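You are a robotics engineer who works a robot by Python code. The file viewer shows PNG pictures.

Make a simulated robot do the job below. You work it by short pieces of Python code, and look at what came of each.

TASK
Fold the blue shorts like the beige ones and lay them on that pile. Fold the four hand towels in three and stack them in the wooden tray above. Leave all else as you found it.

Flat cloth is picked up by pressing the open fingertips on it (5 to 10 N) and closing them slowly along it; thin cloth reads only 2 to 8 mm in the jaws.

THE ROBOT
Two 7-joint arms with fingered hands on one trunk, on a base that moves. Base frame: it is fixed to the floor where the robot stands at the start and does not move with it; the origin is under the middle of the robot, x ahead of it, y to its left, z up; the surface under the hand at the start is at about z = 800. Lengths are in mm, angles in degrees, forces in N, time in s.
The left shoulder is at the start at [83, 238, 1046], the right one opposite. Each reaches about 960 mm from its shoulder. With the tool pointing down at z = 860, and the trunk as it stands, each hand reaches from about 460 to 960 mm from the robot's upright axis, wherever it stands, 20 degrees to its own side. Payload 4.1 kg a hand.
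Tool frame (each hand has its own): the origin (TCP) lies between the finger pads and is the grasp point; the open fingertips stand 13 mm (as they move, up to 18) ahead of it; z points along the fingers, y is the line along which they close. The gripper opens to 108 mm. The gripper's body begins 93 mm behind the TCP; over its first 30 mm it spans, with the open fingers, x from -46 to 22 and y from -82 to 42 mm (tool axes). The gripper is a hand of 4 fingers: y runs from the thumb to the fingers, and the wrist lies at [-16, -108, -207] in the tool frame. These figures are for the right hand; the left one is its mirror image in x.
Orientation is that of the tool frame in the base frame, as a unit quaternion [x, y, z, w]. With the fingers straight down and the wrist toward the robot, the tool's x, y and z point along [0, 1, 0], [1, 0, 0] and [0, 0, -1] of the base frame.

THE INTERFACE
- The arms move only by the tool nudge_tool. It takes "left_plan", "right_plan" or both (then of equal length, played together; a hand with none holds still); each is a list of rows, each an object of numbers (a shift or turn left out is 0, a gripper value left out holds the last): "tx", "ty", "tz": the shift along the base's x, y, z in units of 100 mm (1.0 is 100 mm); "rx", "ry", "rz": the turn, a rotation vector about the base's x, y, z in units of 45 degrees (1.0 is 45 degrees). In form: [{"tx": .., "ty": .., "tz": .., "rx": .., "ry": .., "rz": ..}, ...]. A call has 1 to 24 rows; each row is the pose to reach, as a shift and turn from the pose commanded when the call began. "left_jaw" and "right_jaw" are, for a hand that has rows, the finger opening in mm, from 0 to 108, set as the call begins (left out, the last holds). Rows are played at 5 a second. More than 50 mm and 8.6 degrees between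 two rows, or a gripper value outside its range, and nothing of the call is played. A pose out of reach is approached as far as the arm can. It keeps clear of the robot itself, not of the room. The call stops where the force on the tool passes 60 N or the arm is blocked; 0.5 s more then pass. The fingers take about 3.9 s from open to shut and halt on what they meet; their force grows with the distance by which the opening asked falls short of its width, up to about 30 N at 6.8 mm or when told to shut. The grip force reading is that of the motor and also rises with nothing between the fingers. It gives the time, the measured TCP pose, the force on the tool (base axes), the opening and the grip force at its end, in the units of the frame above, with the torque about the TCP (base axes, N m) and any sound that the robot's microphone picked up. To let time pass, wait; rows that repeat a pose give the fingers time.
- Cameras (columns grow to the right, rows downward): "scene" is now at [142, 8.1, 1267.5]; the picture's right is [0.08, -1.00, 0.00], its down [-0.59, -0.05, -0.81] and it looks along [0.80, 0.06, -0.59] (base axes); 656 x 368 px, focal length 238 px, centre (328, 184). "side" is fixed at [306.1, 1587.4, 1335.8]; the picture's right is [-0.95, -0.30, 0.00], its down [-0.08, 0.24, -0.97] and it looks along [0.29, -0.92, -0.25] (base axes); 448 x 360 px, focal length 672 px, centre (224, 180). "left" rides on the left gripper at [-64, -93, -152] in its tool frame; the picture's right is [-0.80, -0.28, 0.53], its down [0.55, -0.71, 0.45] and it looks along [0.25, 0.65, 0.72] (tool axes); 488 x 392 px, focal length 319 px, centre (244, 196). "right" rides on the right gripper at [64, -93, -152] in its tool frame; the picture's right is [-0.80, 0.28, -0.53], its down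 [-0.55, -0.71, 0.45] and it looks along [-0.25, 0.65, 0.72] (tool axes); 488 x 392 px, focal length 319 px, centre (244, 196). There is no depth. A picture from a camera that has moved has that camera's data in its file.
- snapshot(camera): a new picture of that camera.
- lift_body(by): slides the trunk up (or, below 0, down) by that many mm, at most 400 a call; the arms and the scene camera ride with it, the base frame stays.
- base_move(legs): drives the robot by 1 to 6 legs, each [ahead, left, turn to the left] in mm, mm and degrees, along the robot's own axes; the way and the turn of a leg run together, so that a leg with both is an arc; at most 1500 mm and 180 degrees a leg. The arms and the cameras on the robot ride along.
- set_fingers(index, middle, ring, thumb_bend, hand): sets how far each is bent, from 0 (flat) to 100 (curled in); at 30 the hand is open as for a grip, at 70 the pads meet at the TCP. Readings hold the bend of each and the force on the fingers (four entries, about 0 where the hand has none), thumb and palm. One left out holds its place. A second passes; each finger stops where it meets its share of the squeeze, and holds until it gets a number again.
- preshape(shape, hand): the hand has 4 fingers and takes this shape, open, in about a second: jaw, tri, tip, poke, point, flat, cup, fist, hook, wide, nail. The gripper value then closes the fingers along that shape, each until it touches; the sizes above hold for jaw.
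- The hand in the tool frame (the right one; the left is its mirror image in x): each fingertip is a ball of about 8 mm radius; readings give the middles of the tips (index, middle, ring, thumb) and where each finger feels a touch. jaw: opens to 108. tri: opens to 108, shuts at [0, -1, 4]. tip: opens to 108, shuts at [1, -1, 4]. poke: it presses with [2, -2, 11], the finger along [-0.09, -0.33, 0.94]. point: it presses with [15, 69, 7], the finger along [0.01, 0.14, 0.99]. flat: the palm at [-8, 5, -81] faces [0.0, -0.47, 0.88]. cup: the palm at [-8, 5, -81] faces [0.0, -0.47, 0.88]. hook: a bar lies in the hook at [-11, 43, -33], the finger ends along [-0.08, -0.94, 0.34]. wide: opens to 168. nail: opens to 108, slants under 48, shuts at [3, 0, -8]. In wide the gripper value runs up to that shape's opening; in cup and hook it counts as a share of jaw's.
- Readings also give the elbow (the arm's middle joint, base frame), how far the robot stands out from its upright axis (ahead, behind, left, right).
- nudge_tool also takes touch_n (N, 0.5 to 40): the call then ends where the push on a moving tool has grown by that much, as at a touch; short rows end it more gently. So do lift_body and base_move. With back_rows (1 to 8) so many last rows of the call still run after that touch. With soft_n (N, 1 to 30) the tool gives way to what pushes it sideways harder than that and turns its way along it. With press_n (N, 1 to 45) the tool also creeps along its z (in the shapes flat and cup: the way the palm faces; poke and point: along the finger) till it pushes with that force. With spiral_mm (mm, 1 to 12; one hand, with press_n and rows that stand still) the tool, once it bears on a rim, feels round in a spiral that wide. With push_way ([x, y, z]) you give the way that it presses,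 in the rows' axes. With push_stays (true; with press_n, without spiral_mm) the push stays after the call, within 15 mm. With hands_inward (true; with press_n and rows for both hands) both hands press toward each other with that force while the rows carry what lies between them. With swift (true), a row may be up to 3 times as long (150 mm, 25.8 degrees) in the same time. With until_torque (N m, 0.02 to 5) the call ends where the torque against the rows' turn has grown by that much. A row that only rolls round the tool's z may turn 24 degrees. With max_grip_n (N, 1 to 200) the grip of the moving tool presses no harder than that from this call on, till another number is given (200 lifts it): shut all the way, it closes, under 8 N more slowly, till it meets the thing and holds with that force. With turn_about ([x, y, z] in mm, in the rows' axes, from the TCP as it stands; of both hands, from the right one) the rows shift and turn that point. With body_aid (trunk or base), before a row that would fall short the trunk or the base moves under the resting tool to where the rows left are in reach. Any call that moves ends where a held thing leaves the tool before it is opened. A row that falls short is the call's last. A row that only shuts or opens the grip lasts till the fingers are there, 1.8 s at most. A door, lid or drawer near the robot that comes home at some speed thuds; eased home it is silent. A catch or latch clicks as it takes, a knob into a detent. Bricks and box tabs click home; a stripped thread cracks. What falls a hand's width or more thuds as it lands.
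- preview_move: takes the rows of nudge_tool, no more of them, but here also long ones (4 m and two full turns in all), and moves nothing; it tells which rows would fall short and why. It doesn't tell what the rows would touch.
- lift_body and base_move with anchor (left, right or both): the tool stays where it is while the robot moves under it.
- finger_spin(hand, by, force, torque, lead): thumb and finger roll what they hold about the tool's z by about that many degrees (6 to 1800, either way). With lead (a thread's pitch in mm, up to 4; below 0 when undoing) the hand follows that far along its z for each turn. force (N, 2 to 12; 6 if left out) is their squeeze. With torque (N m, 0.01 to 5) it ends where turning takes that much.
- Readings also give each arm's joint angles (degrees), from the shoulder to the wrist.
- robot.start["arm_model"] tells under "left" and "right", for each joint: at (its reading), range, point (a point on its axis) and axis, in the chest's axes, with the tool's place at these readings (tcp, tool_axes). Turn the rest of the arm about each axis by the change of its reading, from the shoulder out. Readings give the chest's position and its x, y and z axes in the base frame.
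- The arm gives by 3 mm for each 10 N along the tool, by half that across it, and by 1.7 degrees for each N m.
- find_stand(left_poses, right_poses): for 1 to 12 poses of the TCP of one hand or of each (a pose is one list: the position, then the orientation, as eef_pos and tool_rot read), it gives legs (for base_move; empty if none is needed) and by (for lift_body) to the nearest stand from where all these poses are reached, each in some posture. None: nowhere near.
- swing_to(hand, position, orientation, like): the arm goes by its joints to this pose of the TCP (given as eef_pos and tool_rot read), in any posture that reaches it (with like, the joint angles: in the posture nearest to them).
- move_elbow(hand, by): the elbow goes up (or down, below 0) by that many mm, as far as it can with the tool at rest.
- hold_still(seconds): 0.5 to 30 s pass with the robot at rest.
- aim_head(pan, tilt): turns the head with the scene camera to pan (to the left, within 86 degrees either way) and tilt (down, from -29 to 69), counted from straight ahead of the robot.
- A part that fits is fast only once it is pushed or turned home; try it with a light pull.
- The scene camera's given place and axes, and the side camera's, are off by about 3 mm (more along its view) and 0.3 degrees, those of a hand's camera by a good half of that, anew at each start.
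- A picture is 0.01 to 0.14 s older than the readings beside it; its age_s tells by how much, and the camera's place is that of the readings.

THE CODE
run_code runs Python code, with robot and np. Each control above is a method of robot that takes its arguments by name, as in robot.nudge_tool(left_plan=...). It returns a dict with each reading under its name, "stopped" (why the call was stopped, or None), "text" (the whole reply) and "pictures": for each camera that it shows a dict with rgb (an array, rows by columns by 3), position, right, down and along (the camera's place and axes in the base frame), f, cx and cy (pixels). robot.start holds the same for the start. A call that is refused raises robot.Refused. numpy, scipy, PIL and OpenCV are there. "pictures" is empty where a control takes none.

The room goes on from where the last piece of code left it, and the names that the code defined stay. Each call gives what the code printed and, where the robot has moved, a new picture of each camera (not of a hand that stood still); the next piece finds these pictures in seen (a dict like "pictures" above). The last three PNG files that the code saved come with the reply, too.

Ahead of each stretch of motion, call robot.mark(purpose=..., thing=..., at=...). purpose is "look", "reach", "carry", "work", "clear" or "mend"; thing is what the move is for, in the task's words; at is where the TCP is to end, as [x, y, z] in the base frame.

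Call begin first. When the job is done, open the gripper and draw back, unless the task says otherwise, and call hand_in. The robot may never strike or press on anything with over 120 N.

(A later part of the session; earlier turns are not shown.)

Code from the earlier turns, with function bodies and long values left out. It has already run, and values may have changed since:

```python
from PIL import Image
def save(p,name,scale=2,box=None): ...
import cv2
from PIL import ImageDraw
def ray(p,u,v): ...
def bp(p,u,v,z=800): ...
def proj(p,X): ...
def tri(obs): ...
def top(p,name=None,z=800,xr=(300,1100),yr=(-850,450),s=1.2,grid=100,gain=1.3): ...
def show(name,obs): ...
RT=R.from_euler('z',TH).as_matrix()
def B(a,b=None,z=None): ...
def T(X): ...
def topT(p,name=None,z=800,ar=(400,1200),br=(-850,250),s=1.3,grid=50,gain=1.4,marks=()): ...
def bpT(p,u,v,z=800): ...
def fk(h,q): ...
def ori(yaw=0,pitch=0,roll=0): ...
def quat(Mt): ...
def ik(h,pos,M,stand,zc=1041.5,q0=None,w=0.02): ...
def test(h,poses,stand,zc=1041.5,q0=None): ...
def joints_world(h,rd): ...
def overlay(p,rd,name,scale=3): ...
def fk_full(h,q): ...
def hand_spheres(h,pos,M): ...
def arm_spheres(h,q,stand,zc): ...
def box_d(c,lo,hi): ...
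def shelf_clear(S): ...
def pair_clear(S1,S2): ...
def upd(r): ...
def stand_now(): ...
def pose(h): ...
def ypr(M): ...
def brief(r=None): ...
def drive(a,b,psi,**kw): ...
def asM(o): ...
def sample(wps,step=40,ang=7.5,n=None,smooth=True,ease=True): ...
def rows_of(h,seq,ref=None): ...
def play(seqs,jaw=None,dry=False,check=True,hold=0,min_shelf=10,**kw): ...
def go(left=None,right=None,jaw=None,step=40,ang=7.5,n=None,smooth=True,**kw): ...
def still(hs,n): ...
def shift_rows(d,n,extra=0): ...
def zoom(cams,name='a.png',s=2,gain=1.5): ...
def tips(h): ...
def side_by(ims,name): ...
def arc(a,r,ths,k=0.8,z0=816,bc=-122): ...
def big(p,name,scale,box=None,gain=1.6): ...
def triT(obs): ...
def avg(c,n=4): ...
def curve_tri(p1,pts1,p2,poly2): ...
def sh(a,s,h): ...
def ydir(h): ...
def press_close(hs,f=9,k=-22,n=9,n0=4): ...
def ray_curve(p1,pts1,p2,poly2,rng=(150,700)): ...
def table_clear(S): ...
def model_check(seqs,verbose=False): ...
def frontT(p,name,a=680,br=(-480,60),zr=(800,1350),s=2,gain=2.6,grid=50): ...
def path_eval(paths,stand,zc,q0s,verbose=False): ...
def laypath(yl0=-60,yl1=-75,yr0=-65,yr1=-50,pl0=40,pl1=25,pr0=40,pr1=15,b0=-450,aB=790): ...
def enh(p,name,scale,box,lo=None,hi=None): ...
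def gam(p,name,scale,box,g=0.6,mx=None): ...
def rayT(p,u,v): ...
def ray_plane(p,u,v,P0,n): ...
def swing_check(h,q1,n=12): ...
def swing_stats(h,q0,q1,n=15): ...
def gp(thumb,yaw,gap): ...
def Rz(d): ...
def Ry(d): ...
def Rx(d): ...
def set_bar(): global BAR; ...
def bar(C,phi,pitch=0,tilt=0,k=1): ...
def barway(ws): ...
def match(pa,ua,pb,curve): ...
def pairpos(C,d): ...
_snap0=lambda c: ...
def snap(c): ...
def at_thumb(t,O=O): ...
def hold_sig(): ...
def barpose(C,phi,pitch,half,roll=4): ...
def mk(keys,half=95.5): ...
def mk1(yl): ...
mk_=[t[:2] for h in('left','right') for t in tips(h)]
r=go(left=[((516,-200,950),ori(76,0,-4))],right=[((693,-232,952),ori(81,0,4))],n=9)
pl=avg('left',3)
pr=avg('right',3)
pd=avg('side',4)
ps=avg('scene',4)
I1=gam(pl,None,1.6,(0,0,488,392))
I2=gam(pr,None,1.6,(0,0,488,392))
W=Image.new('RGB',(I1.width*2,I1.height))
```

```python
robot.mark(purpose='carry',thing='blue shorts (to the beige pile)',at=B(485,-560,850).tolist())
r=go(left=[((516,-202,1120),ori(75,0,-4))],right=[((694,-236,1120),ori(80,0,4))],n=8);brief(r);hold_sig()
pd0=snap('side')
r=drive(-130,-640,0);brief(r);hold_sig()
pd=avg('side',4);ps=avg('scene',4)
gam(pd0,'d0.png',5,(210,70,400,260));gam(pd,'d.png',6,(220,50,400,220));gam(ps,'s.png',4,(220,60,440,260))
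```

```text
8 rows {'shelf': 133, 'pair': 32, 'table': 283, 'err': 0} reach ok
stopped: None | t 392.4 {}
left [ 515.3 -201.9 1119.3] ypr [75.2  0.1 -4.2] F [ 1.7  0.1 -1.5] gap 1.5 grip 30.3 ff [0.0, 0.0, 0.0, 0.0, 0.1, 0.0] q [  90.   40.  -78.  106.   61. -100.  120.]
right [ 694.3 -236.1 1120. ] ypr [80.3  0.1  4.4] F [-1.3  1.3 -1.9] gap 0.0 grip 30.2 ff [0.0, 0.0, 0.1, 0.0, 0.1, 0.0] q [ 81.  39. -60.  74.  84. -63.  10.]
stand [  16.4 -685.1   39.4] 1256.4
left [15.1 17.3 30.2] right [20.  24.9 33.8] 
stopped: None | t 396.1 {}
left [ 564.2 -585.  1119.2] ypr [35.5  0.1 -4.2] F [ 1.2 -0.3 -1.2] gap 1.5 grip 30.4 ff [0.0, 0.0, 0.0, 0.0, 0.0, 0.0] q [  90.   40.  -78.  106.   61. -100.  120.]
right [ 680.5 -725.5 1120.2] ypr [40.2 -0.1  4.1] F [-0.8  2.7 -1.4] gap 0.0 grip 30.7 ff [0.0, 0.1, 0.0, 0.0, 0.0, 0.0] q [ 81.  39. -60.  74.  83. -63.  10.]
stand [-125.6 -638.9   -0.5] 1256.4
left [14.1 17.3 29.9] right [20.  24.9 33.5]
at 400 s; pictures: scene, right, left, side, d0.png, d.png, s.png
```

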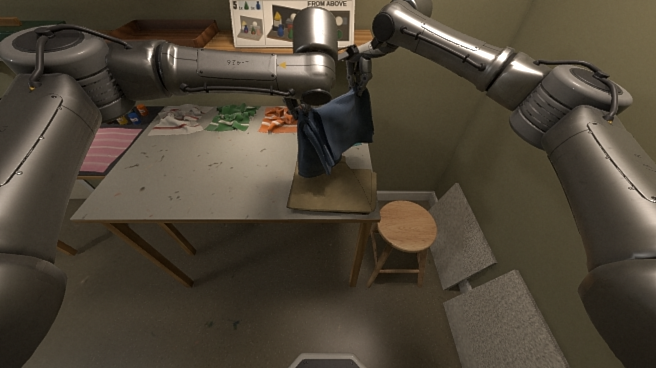

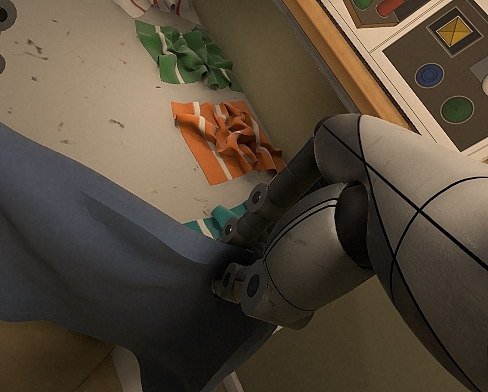

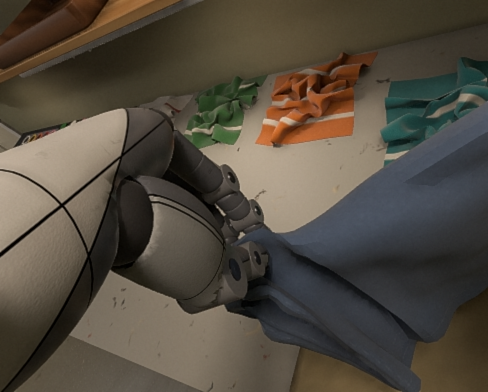

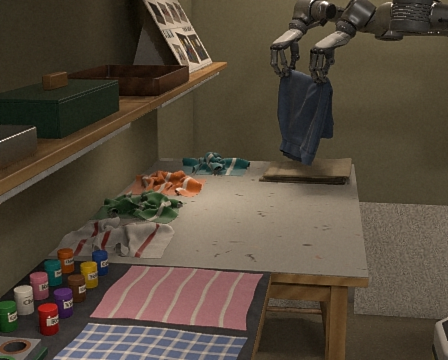

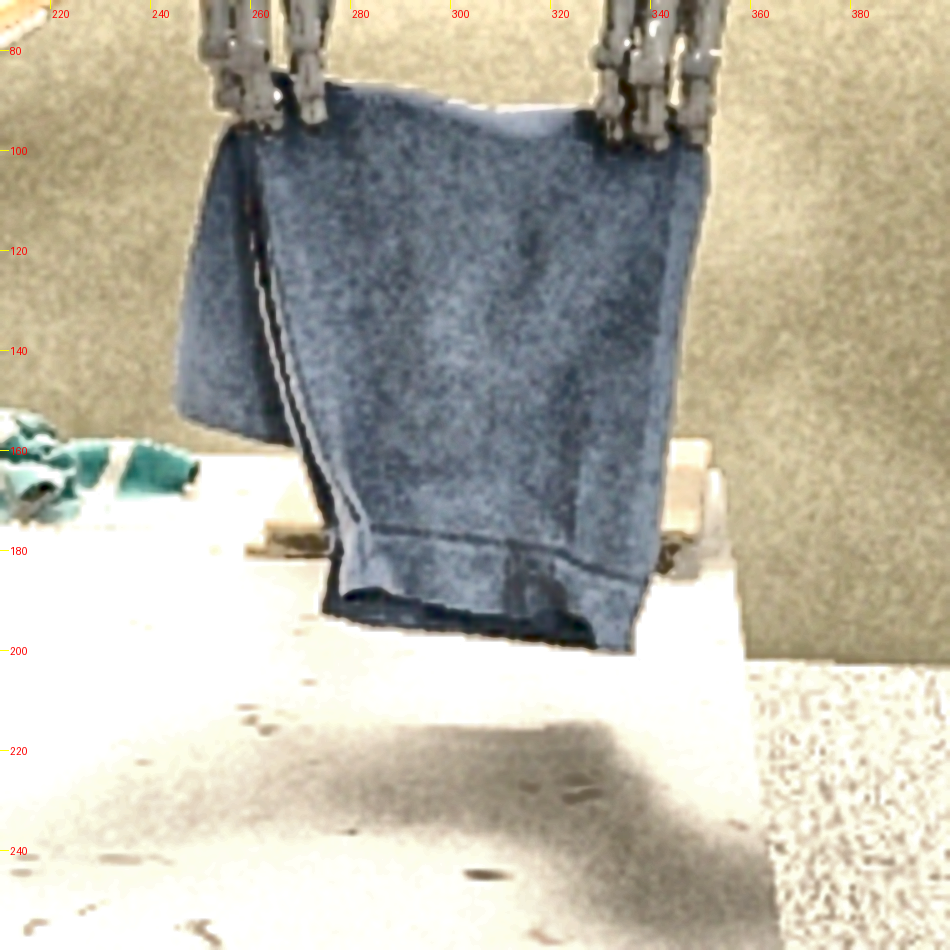

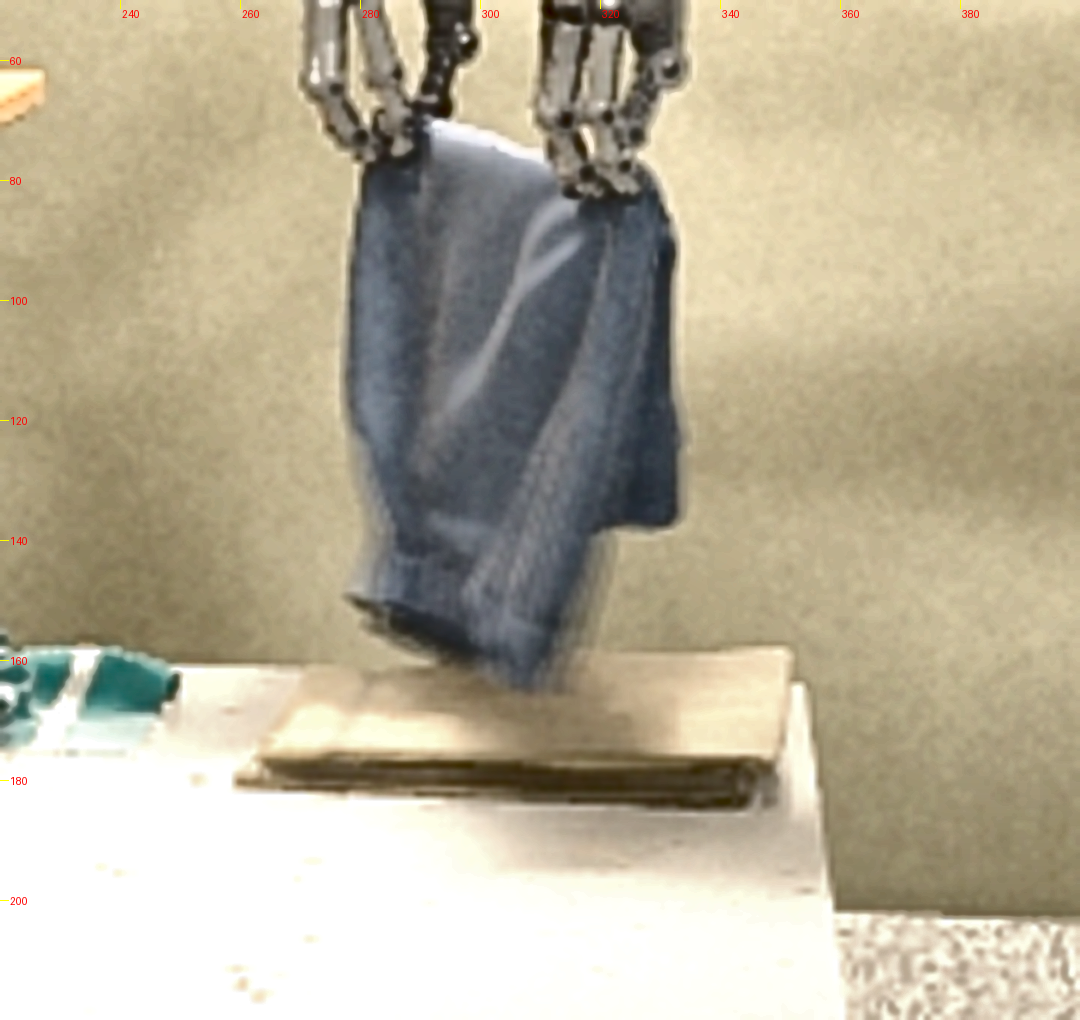

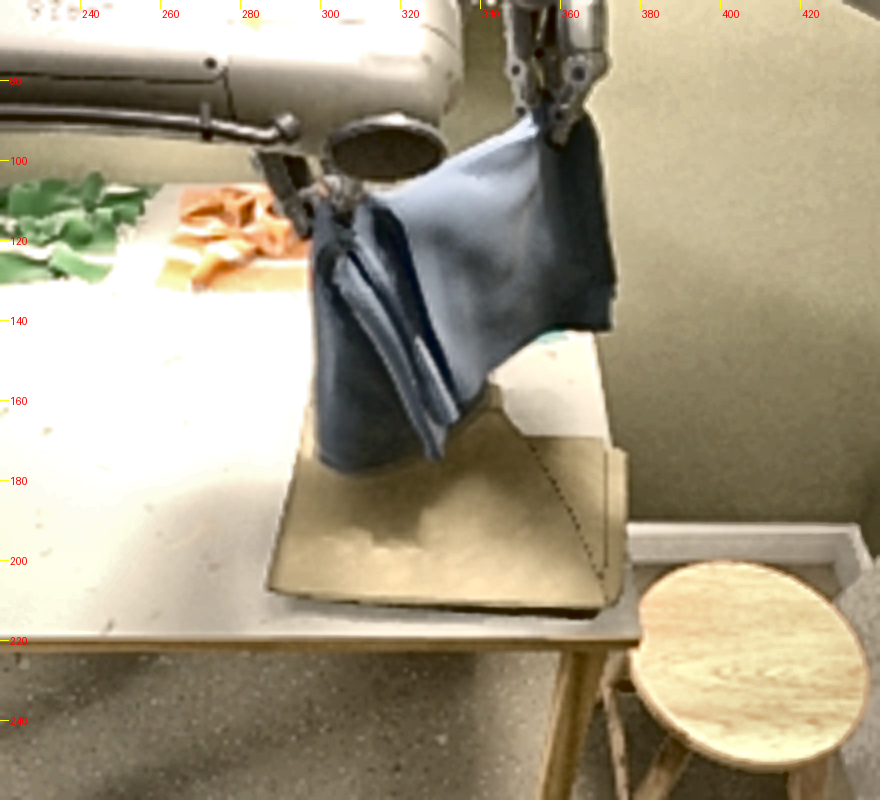

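```python
def bp2(a,b,z,phi,pitch,half=91,dl=-4):
    l,rr=barpose((a,b,z),phi,pitch,half);return (l[0],ori(phi+dl,pitch,-4)),(rr[0],ori(phi,pitch,4))
W_=[bp2(660,-653,1118,26,0),bp2(700,-651,1112,12,0),bp2(738,-649,1102,-2.5,0)]
r=go(left=[w[0] for w in W_],right=[w[1] for w in W_],n=14);brief(r);hold_sig()
pd=avg('side',2);ps=avg('scene',2);pl=snap('left');pr=snap('right')
gam(pd,'d.png',6,(200,50,380,220));gam(ps,'s.png',5,(250,60,420,230))
I1=gam(pl,None,1.6,(0,0,488,392));I2=gam(pr,None,1.6,(0,0,488,392));W=Image.new('RGB',(I1.width*2,I1.height));W.paste(I1,(0,0));W.paste(I2,(I1.width,0));W.save('r.png')
```

```text
14 rows {'shelf': 99, 'pair': 32, 'table': 399, 'err': 0} reach ok
stopped: None | t 403.9 {}
left [ 742.7 -558.1 1101.8] ypr [-6.4 -0.  -4.1] F [-0.4 -0.1 -2.6] gap 1.5 grip 30.1 ff [0.1, 0.1, 0.0, 0.1, 0.1, 0.1] q [ 88.  34. -77.  64.  69. -59.  50.]
right [ 734.1 -740.  1102.1] ypr [-2.6 -0.2  4. ] F [ 0.5  1.6 -0.5] gap 0.0 grip 29.8 ff [0.0, 0.0, 0.1, 0.1, 0.0, 0.1] q [ 83.  33. -68.  67.  59. -68.  59.]
stand [-125.6 -638.9   -0.5] 1256.1
left [15.1 17.3 29.9] right [19.9 24.6 33.4]
at 405 s; pictures: scene, right, left, side, d.png, s.png, r.png
```

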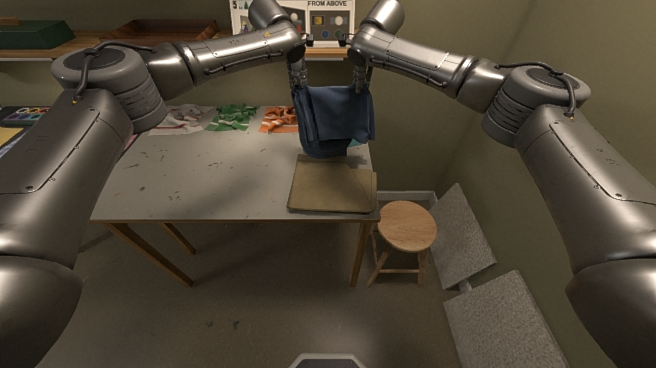

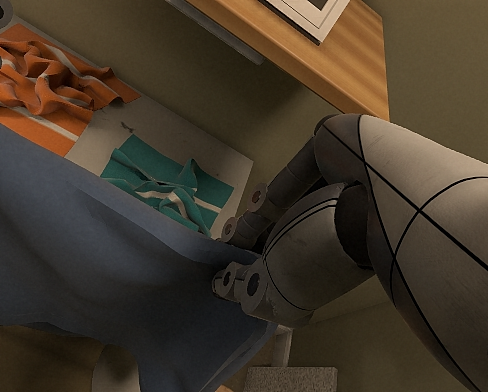

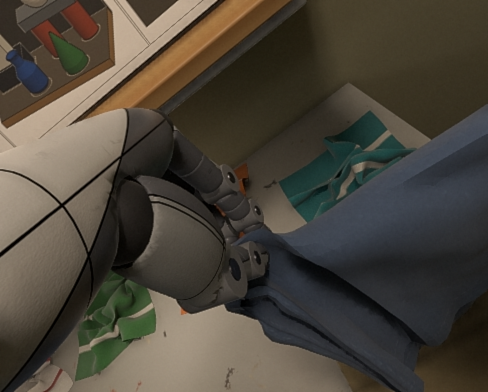

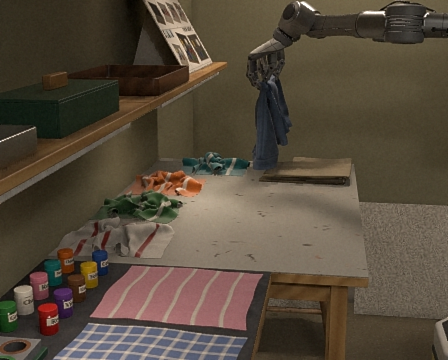

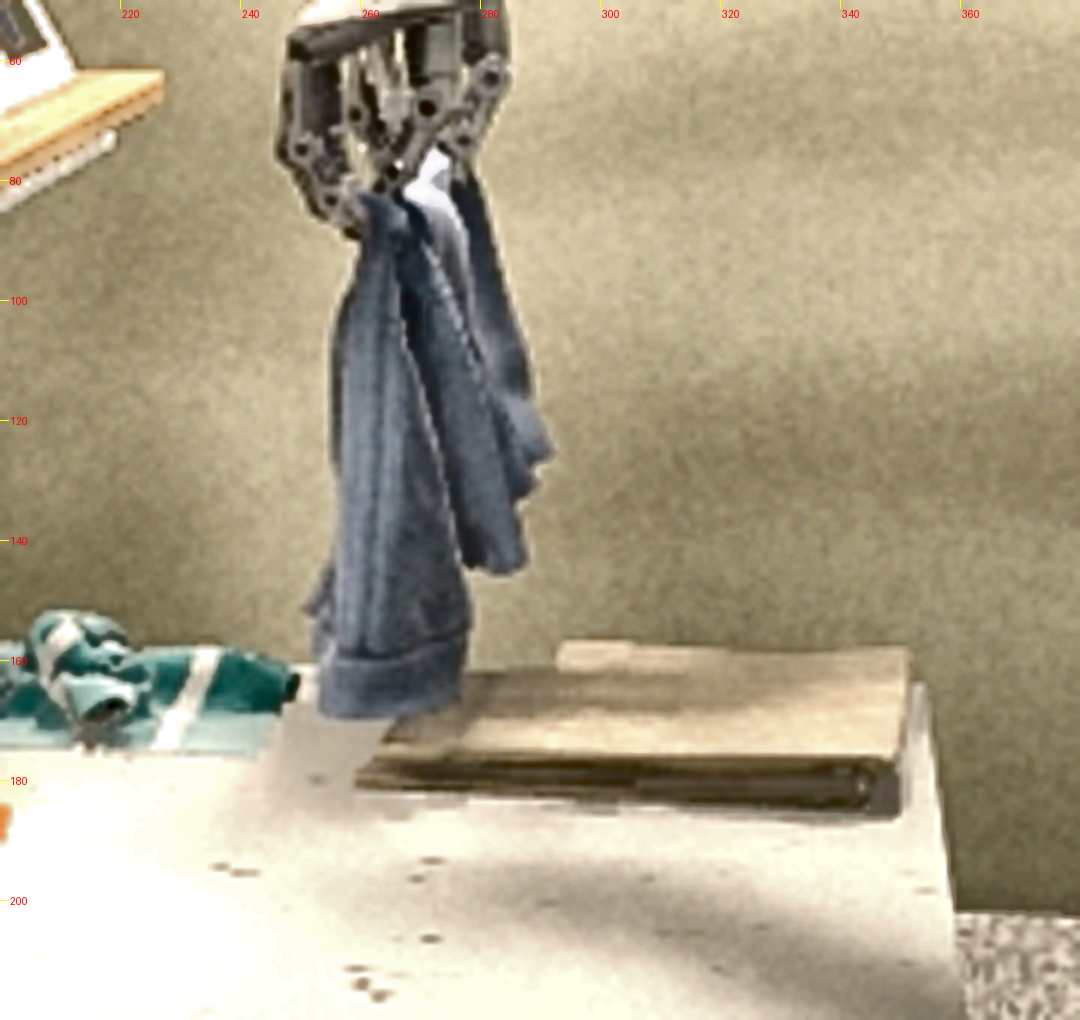

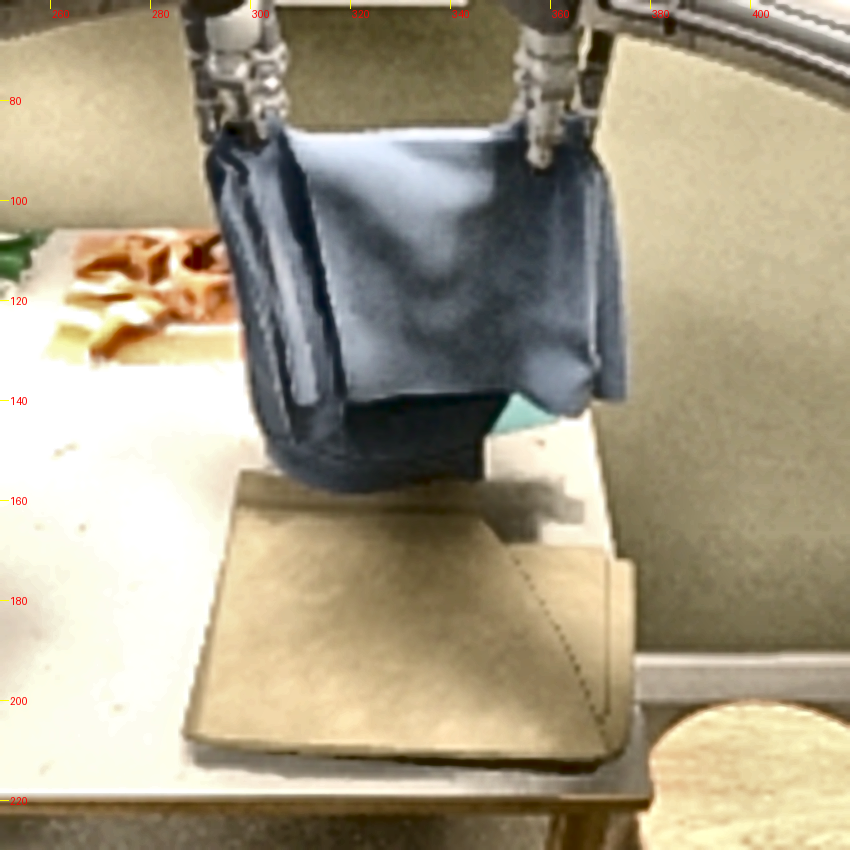

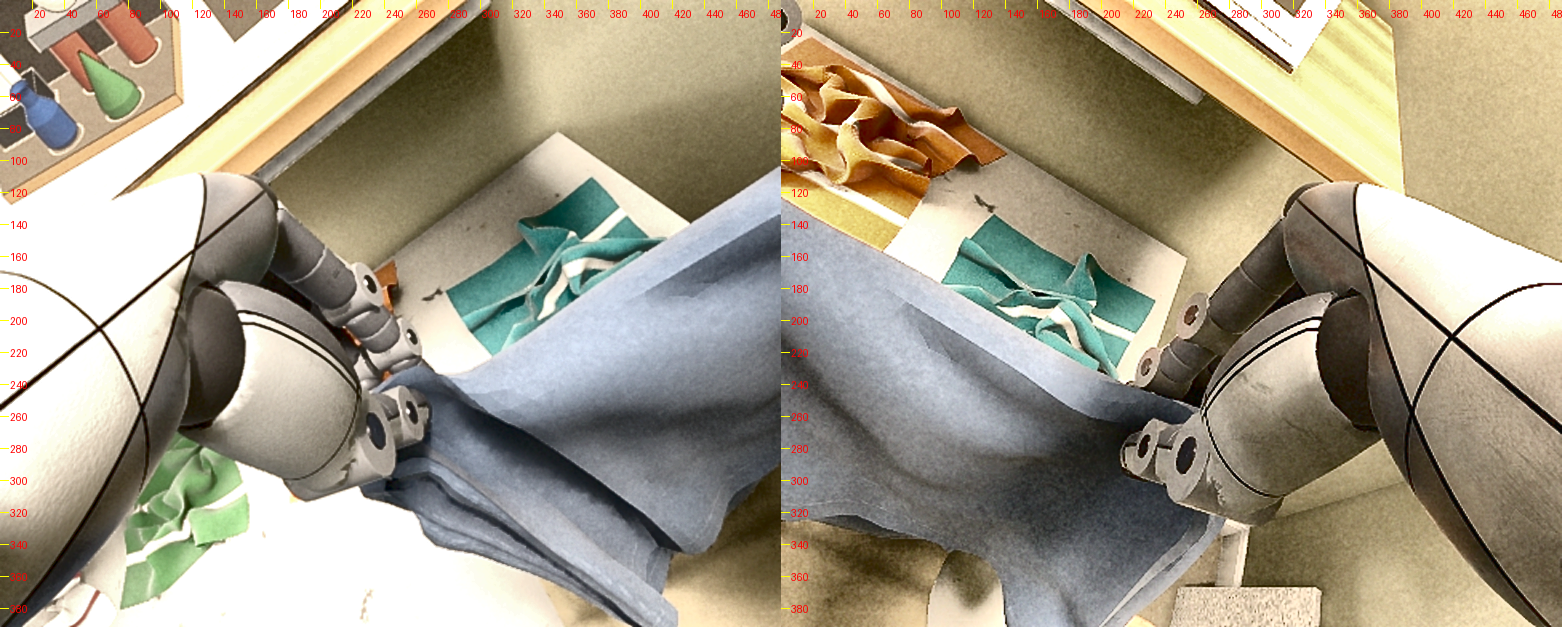

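```python
W_=[bp2(724,-649,1084,-2.5,0),bp2(680,-648,1043,-2.5,0),bp2(620,-647,988,-2.5,0),bp2(560,-646,930,-2.5,6),bp2(512,-645,884,-2.5,20)]
r=go(left=[w[0] for w in W_],right=[w[1] for w in W_],n=18);brief(r);hold_sig()
pd=avg('side',3);ps=avg('scene',3);pl=snap('left');pr=snap('right')
gam(pd,'d.png',8,(235,110,375,200));gam(ps,'s.png',6,(250,120,420,240))
I1=gam(pl,None,1.6,(0,0,488,392));I2=gam(pr,None,1.6,(0,0,488,392));W=Image.new('RGB',(I1.width*2,I1.height));W.paste(I1,(0,0));W.paste(I2,(I1.width,0));W.save('r.png')
```

```text
18 rows {'shelf': 114, 'pair': 30, 'table': 155, 'err': 0} reach ok
stopped: None | t 409.5 {}
left [ 515.5 -554.   883.8] ypr [-6.5 20.  -4. ] F [ 1.5 -2.1 -0.2] gap 1.5 grip 30.3 ff [0.0, 0.0, 0.0, 0.0, 0.0, 0.0] q [ 51.  46. -85. 112.  -5. -66. 101.]
right [ 507.7 -735.9  883.4] ypr [-2.6 19.9  4.1] F [1.8 1.7 1.4] gap 0.0 grip 30.2 ff [0.0, 0.0, 0.0, 0.0, 0.0, 0.1] q [ 48.  42. -81. 112.  -5. -77. 102.]
stand [-125.6 -638.9   -0.5] 1256.6
left [15.1 17.3 29.9] right [20.  24.5 33.4]
at 410 s; pictures: scene, right, left, side, d.png, s.png, r.png
```

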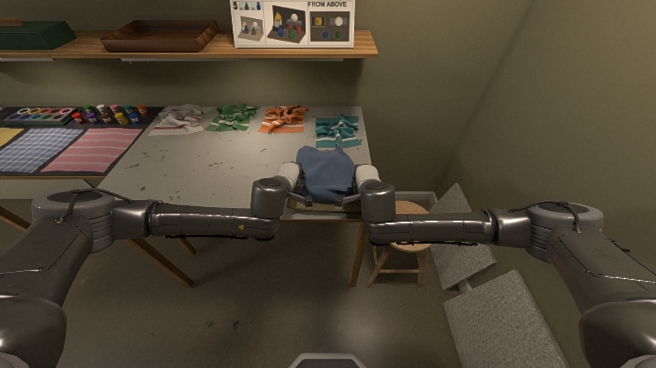

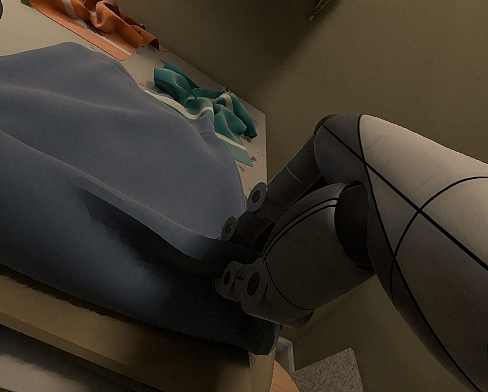

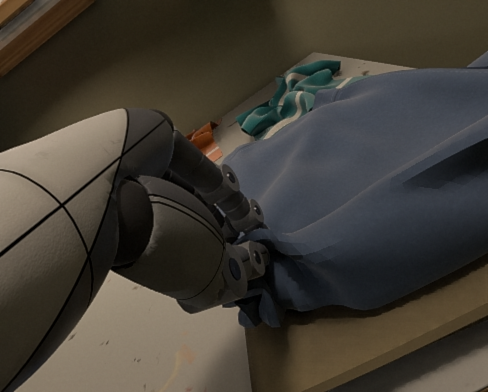

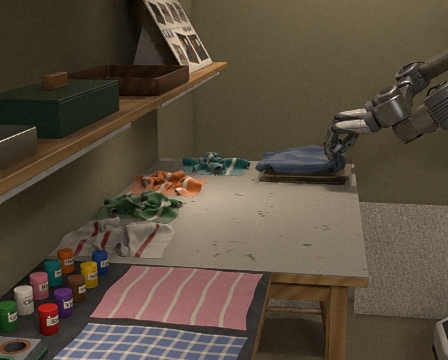

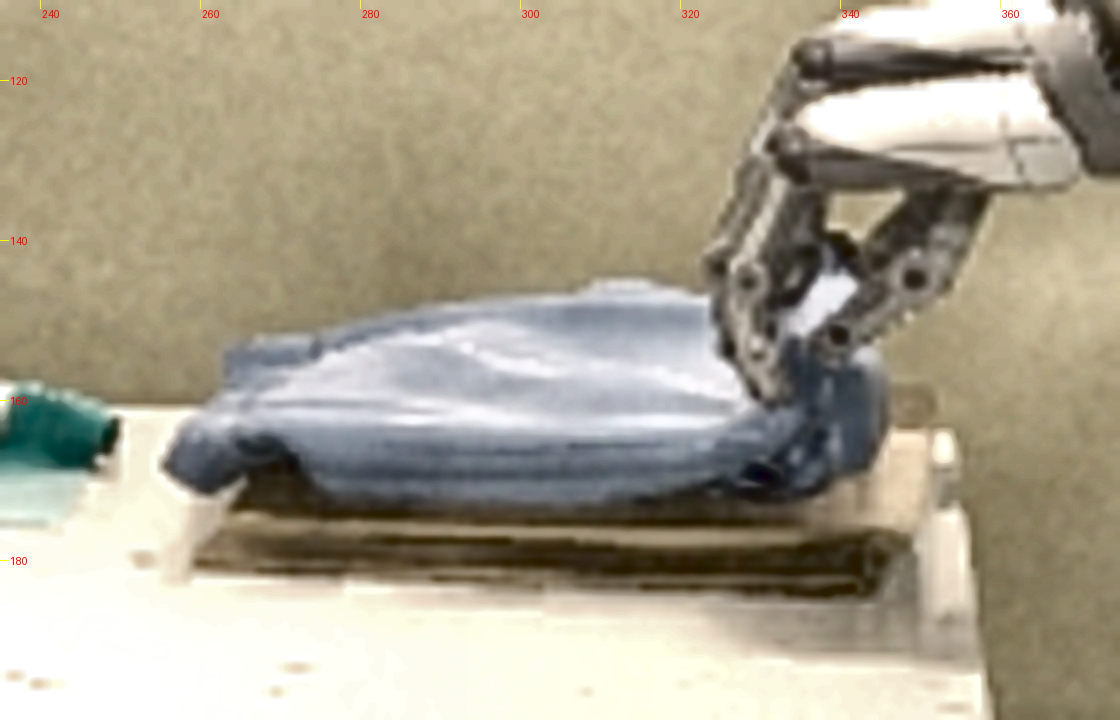

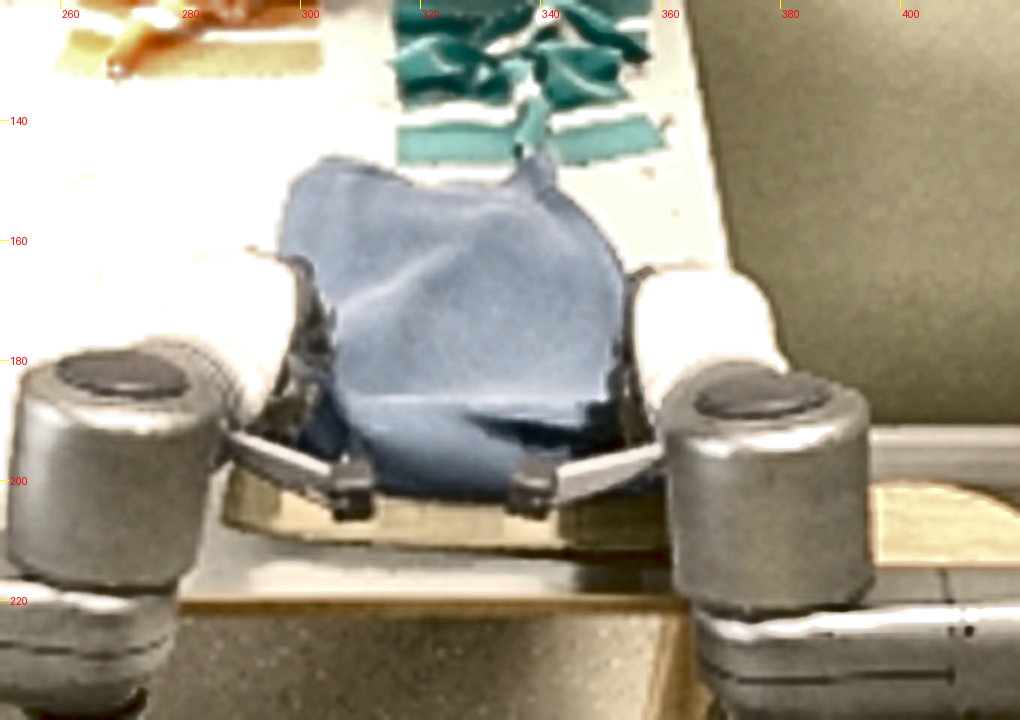

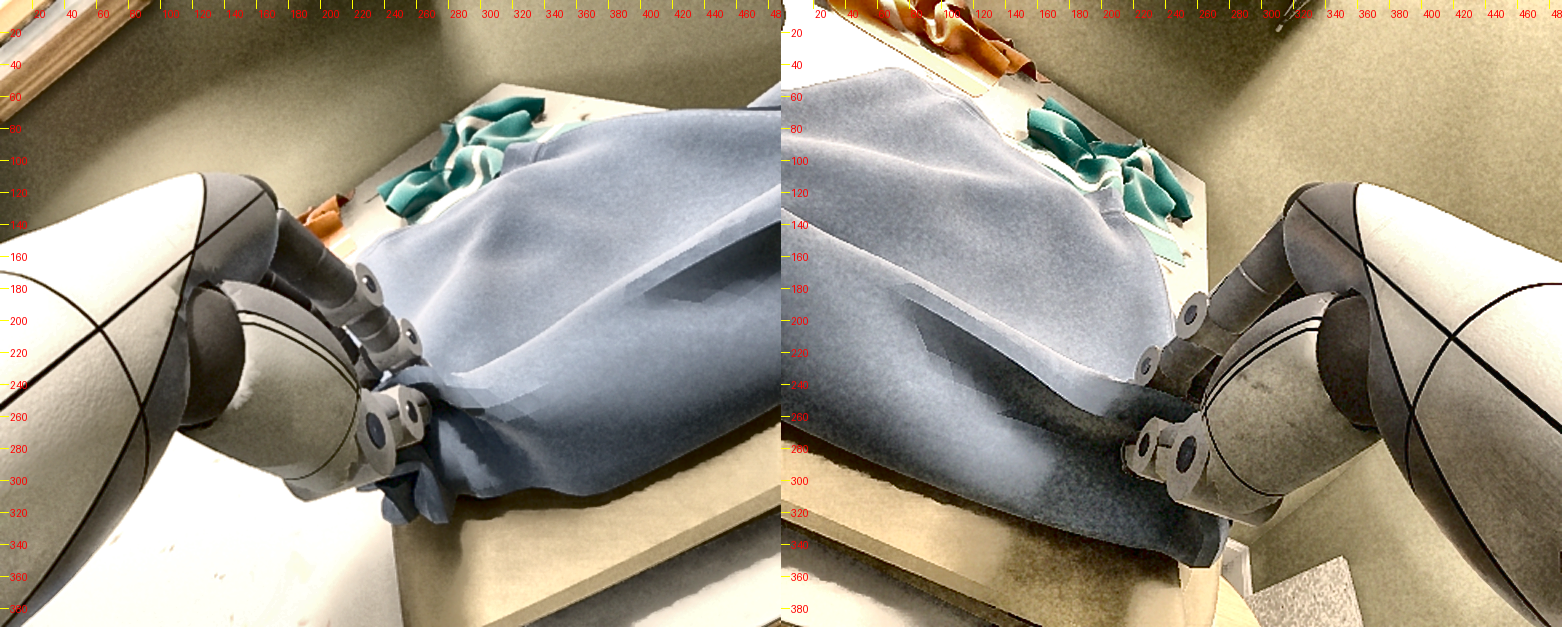

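```python
pd=avg('side',10);ps=avg('scene',6);pl=avg('left',6);pr=avg('right',6)
frontT
def sideT(p,name,b,ar,zr,s=3,g=0.6):
    W=int((ar[1]-ar[0])*s);H=int((zr[1]-zr[0])*s)
    As=ar[1]-(np.arange(W)+.5)/s;zs=zr[1]-(np.arange(H)+.5)/s
    Z,A_=np.meshgrid(zs,As,indexing='ij');P=np.stack([A_,np.full_like(A_,b),Z],-1)@RT.T
    uv=proj(p,P).astype(np.float32);im=cv2.remap(p['rgb'],uv[...,0]-.5,uv[...,1]-.5,cv2.INTER_CUBIC).astype(np.float32)
    im=(np.clip(im/150,0,1)**g*255).astype(np.uint8);I=Image.fromarray(im);d=ImageDraw.Draw(I,'RGBA')
    for x in range(int(np.ceil(ar[0]/50))*50,int(ar[1])+1,50): c=(ar[1]-x)*s;d.line([(c,0),(c,H)],fill=(255,255,0,50));d.text((c+2,2),str(x),fill=(255,0,0,255))
    for z in range(int(np.ceil(zr[0]/20))*20,int(zr[1])+1,20): r_=(zr[1]-z)*s;d.line([(0,r_),(W,r_)],fill=(255,255,0,50));d.text((2,r_),str(z),fill=(255,0,0,255))
    if name: I.save(name)
    return I
sideT(pd,'d.png',-530,(430,800),(780,960),s=3.5)
gam(pl,'l.png',4,(200,40,488,360));gam(pr,'r.png',4,(0,30,300,380))
```

```text
at 410 s; pictures: d.png, l.png, r.png
```

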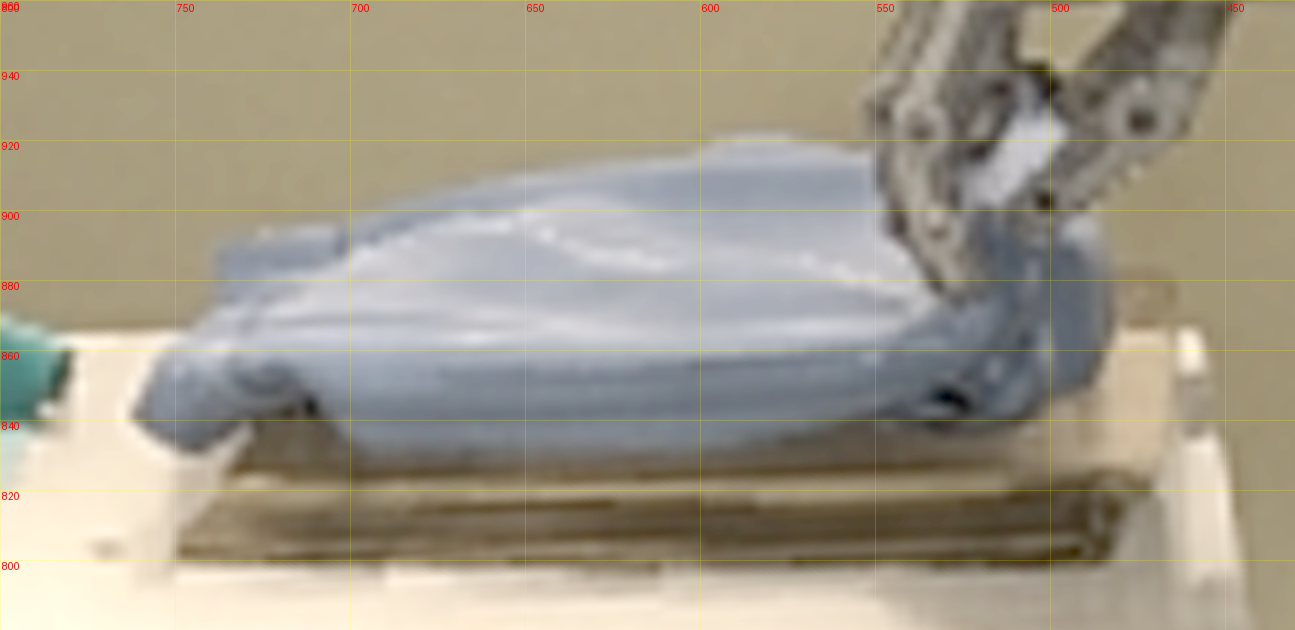

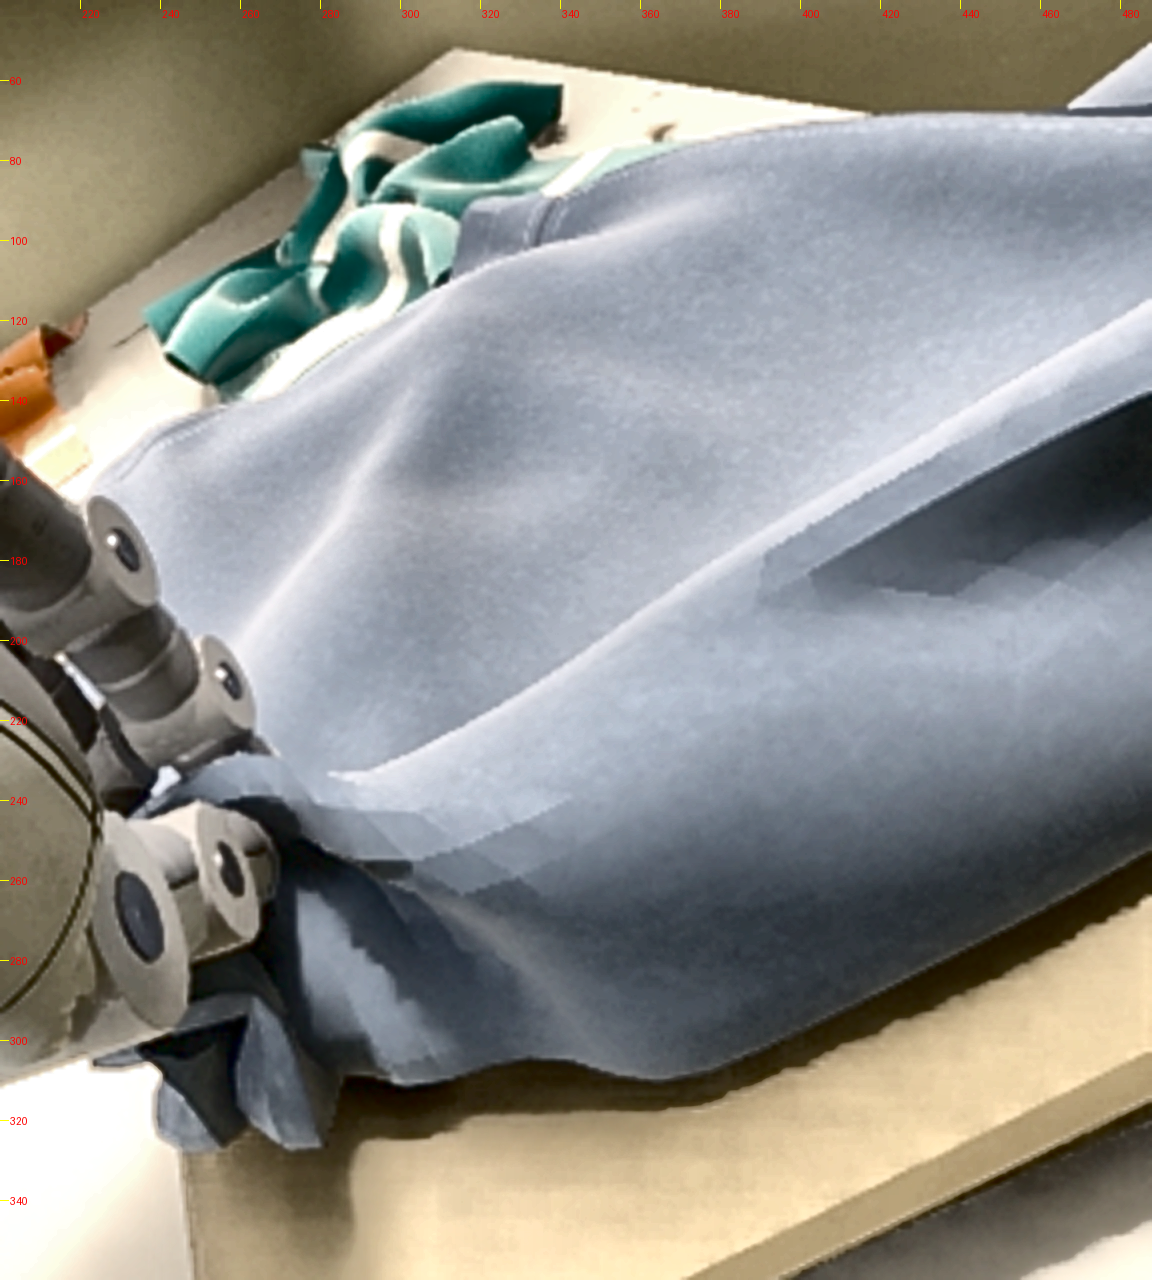

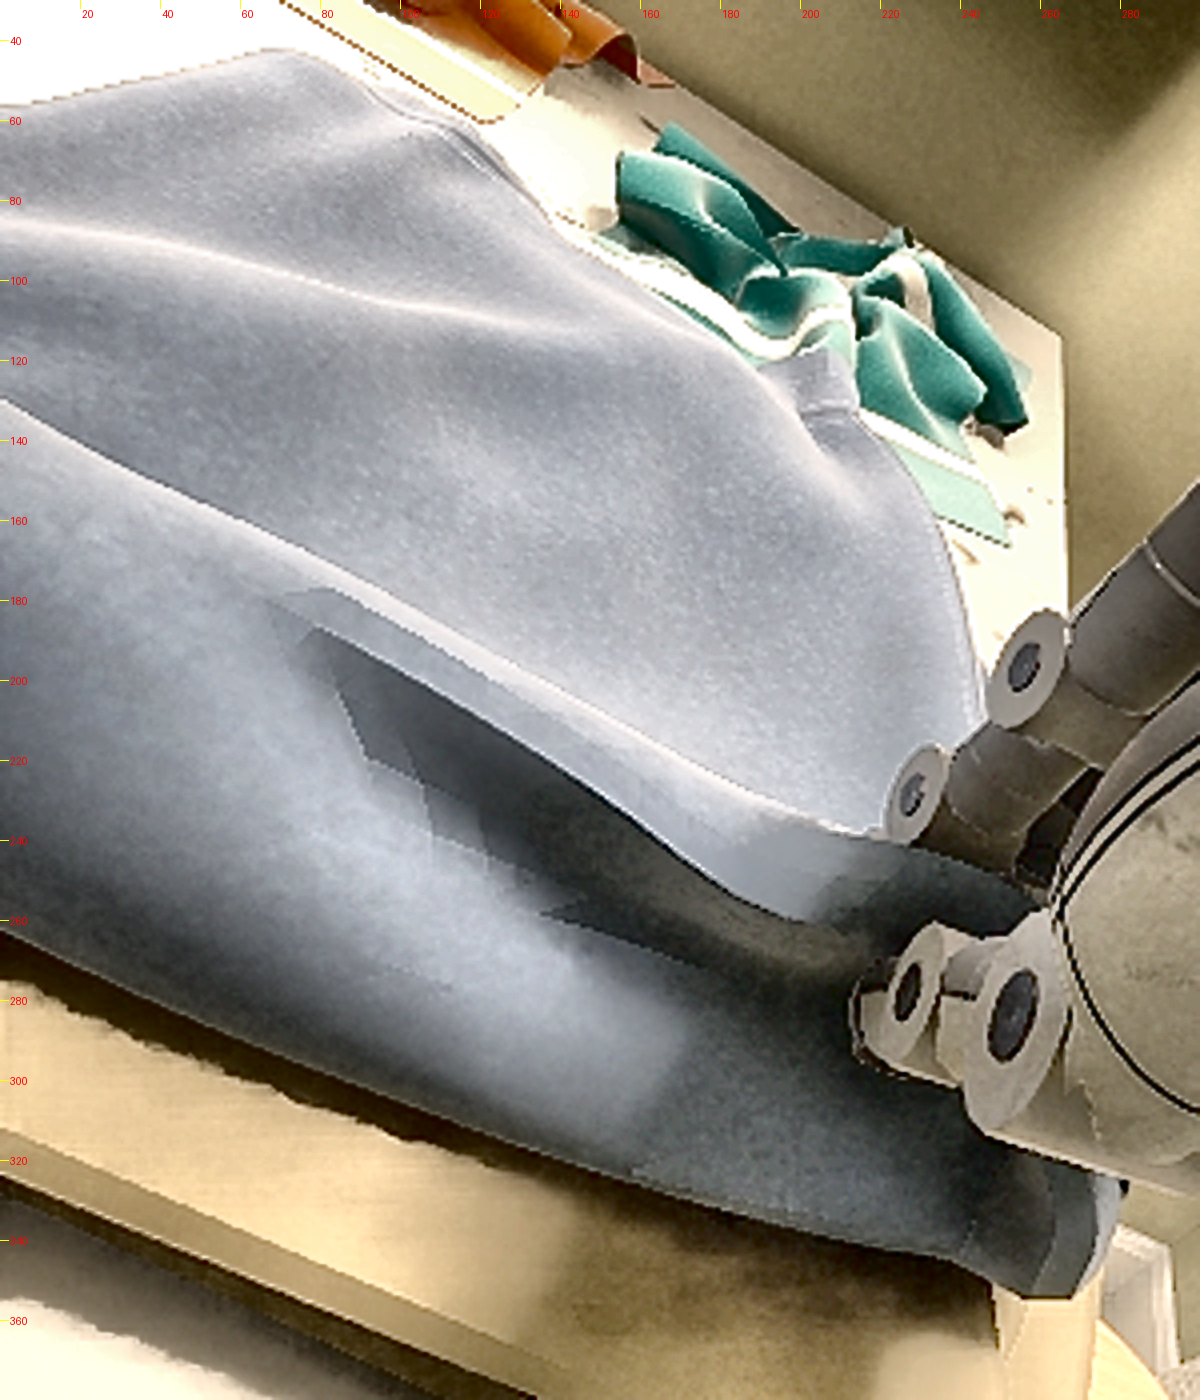

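```python
W_=[bp2(492,-646,870,-2.5,28),bp2(474,-647,860,-2.5,34)]
r=go(left=[w[0] for w in W_],right=[w[1] for w in W_],n=6);brief(r);hold_sig()
pd=avg('side',8);ps=avg('scene',4);pl=avg('left',3);pr=avg('right',3)
sideT(pd,'d.png',-530,(400,800),(780,960),s=3.3);gam(ps,'s.png',6,(250,120,420,240))
I1=gam(pl,None,1.6,(0,0,488,392));I2=gam(pr,None,1.6,(0,0,488,392));W=Image.new('RGB',(I1.width*2,I1.height));W.paste(I1,(0,0));W.paste(I2,(I1.width,0));W.save('r.png')
```

```text
6 rows {'shelf': 400, 'pair': 26, 'table': 128, 'err': 0} reach ok
stopped: None | t 411.3 {}
left [ 478.1 -555.8  861. ] ypr [-6.7 34.2 -3.8] F [ 1.6 -0.9  2.1] gap 1.1 grip 30.4 ff [0.0, 0.0, 0.1, 0.0, 0.0, 0.0] q [ 42.  43. -87. 109. -32. -71. 110.]
right [ 470.6 -737.7  860.4] ypr [-2.3 34.3  3.8] F [2.4 1.4 1.3] gap 0.0 grip 30.0 ff [0.1, 0.0, 0.0, 0.1, 0.1, 0.1] q [ 40.  40. -87. 110. -30. -81. 110.]
stand [-125.6 -638.9   -0.5] 1256.9
left [15.7 17.2 31.5] right [19.2 23.  32.3]
at 412 s; pictures: scene, right, left, side, d.png, s.png, r.png
```

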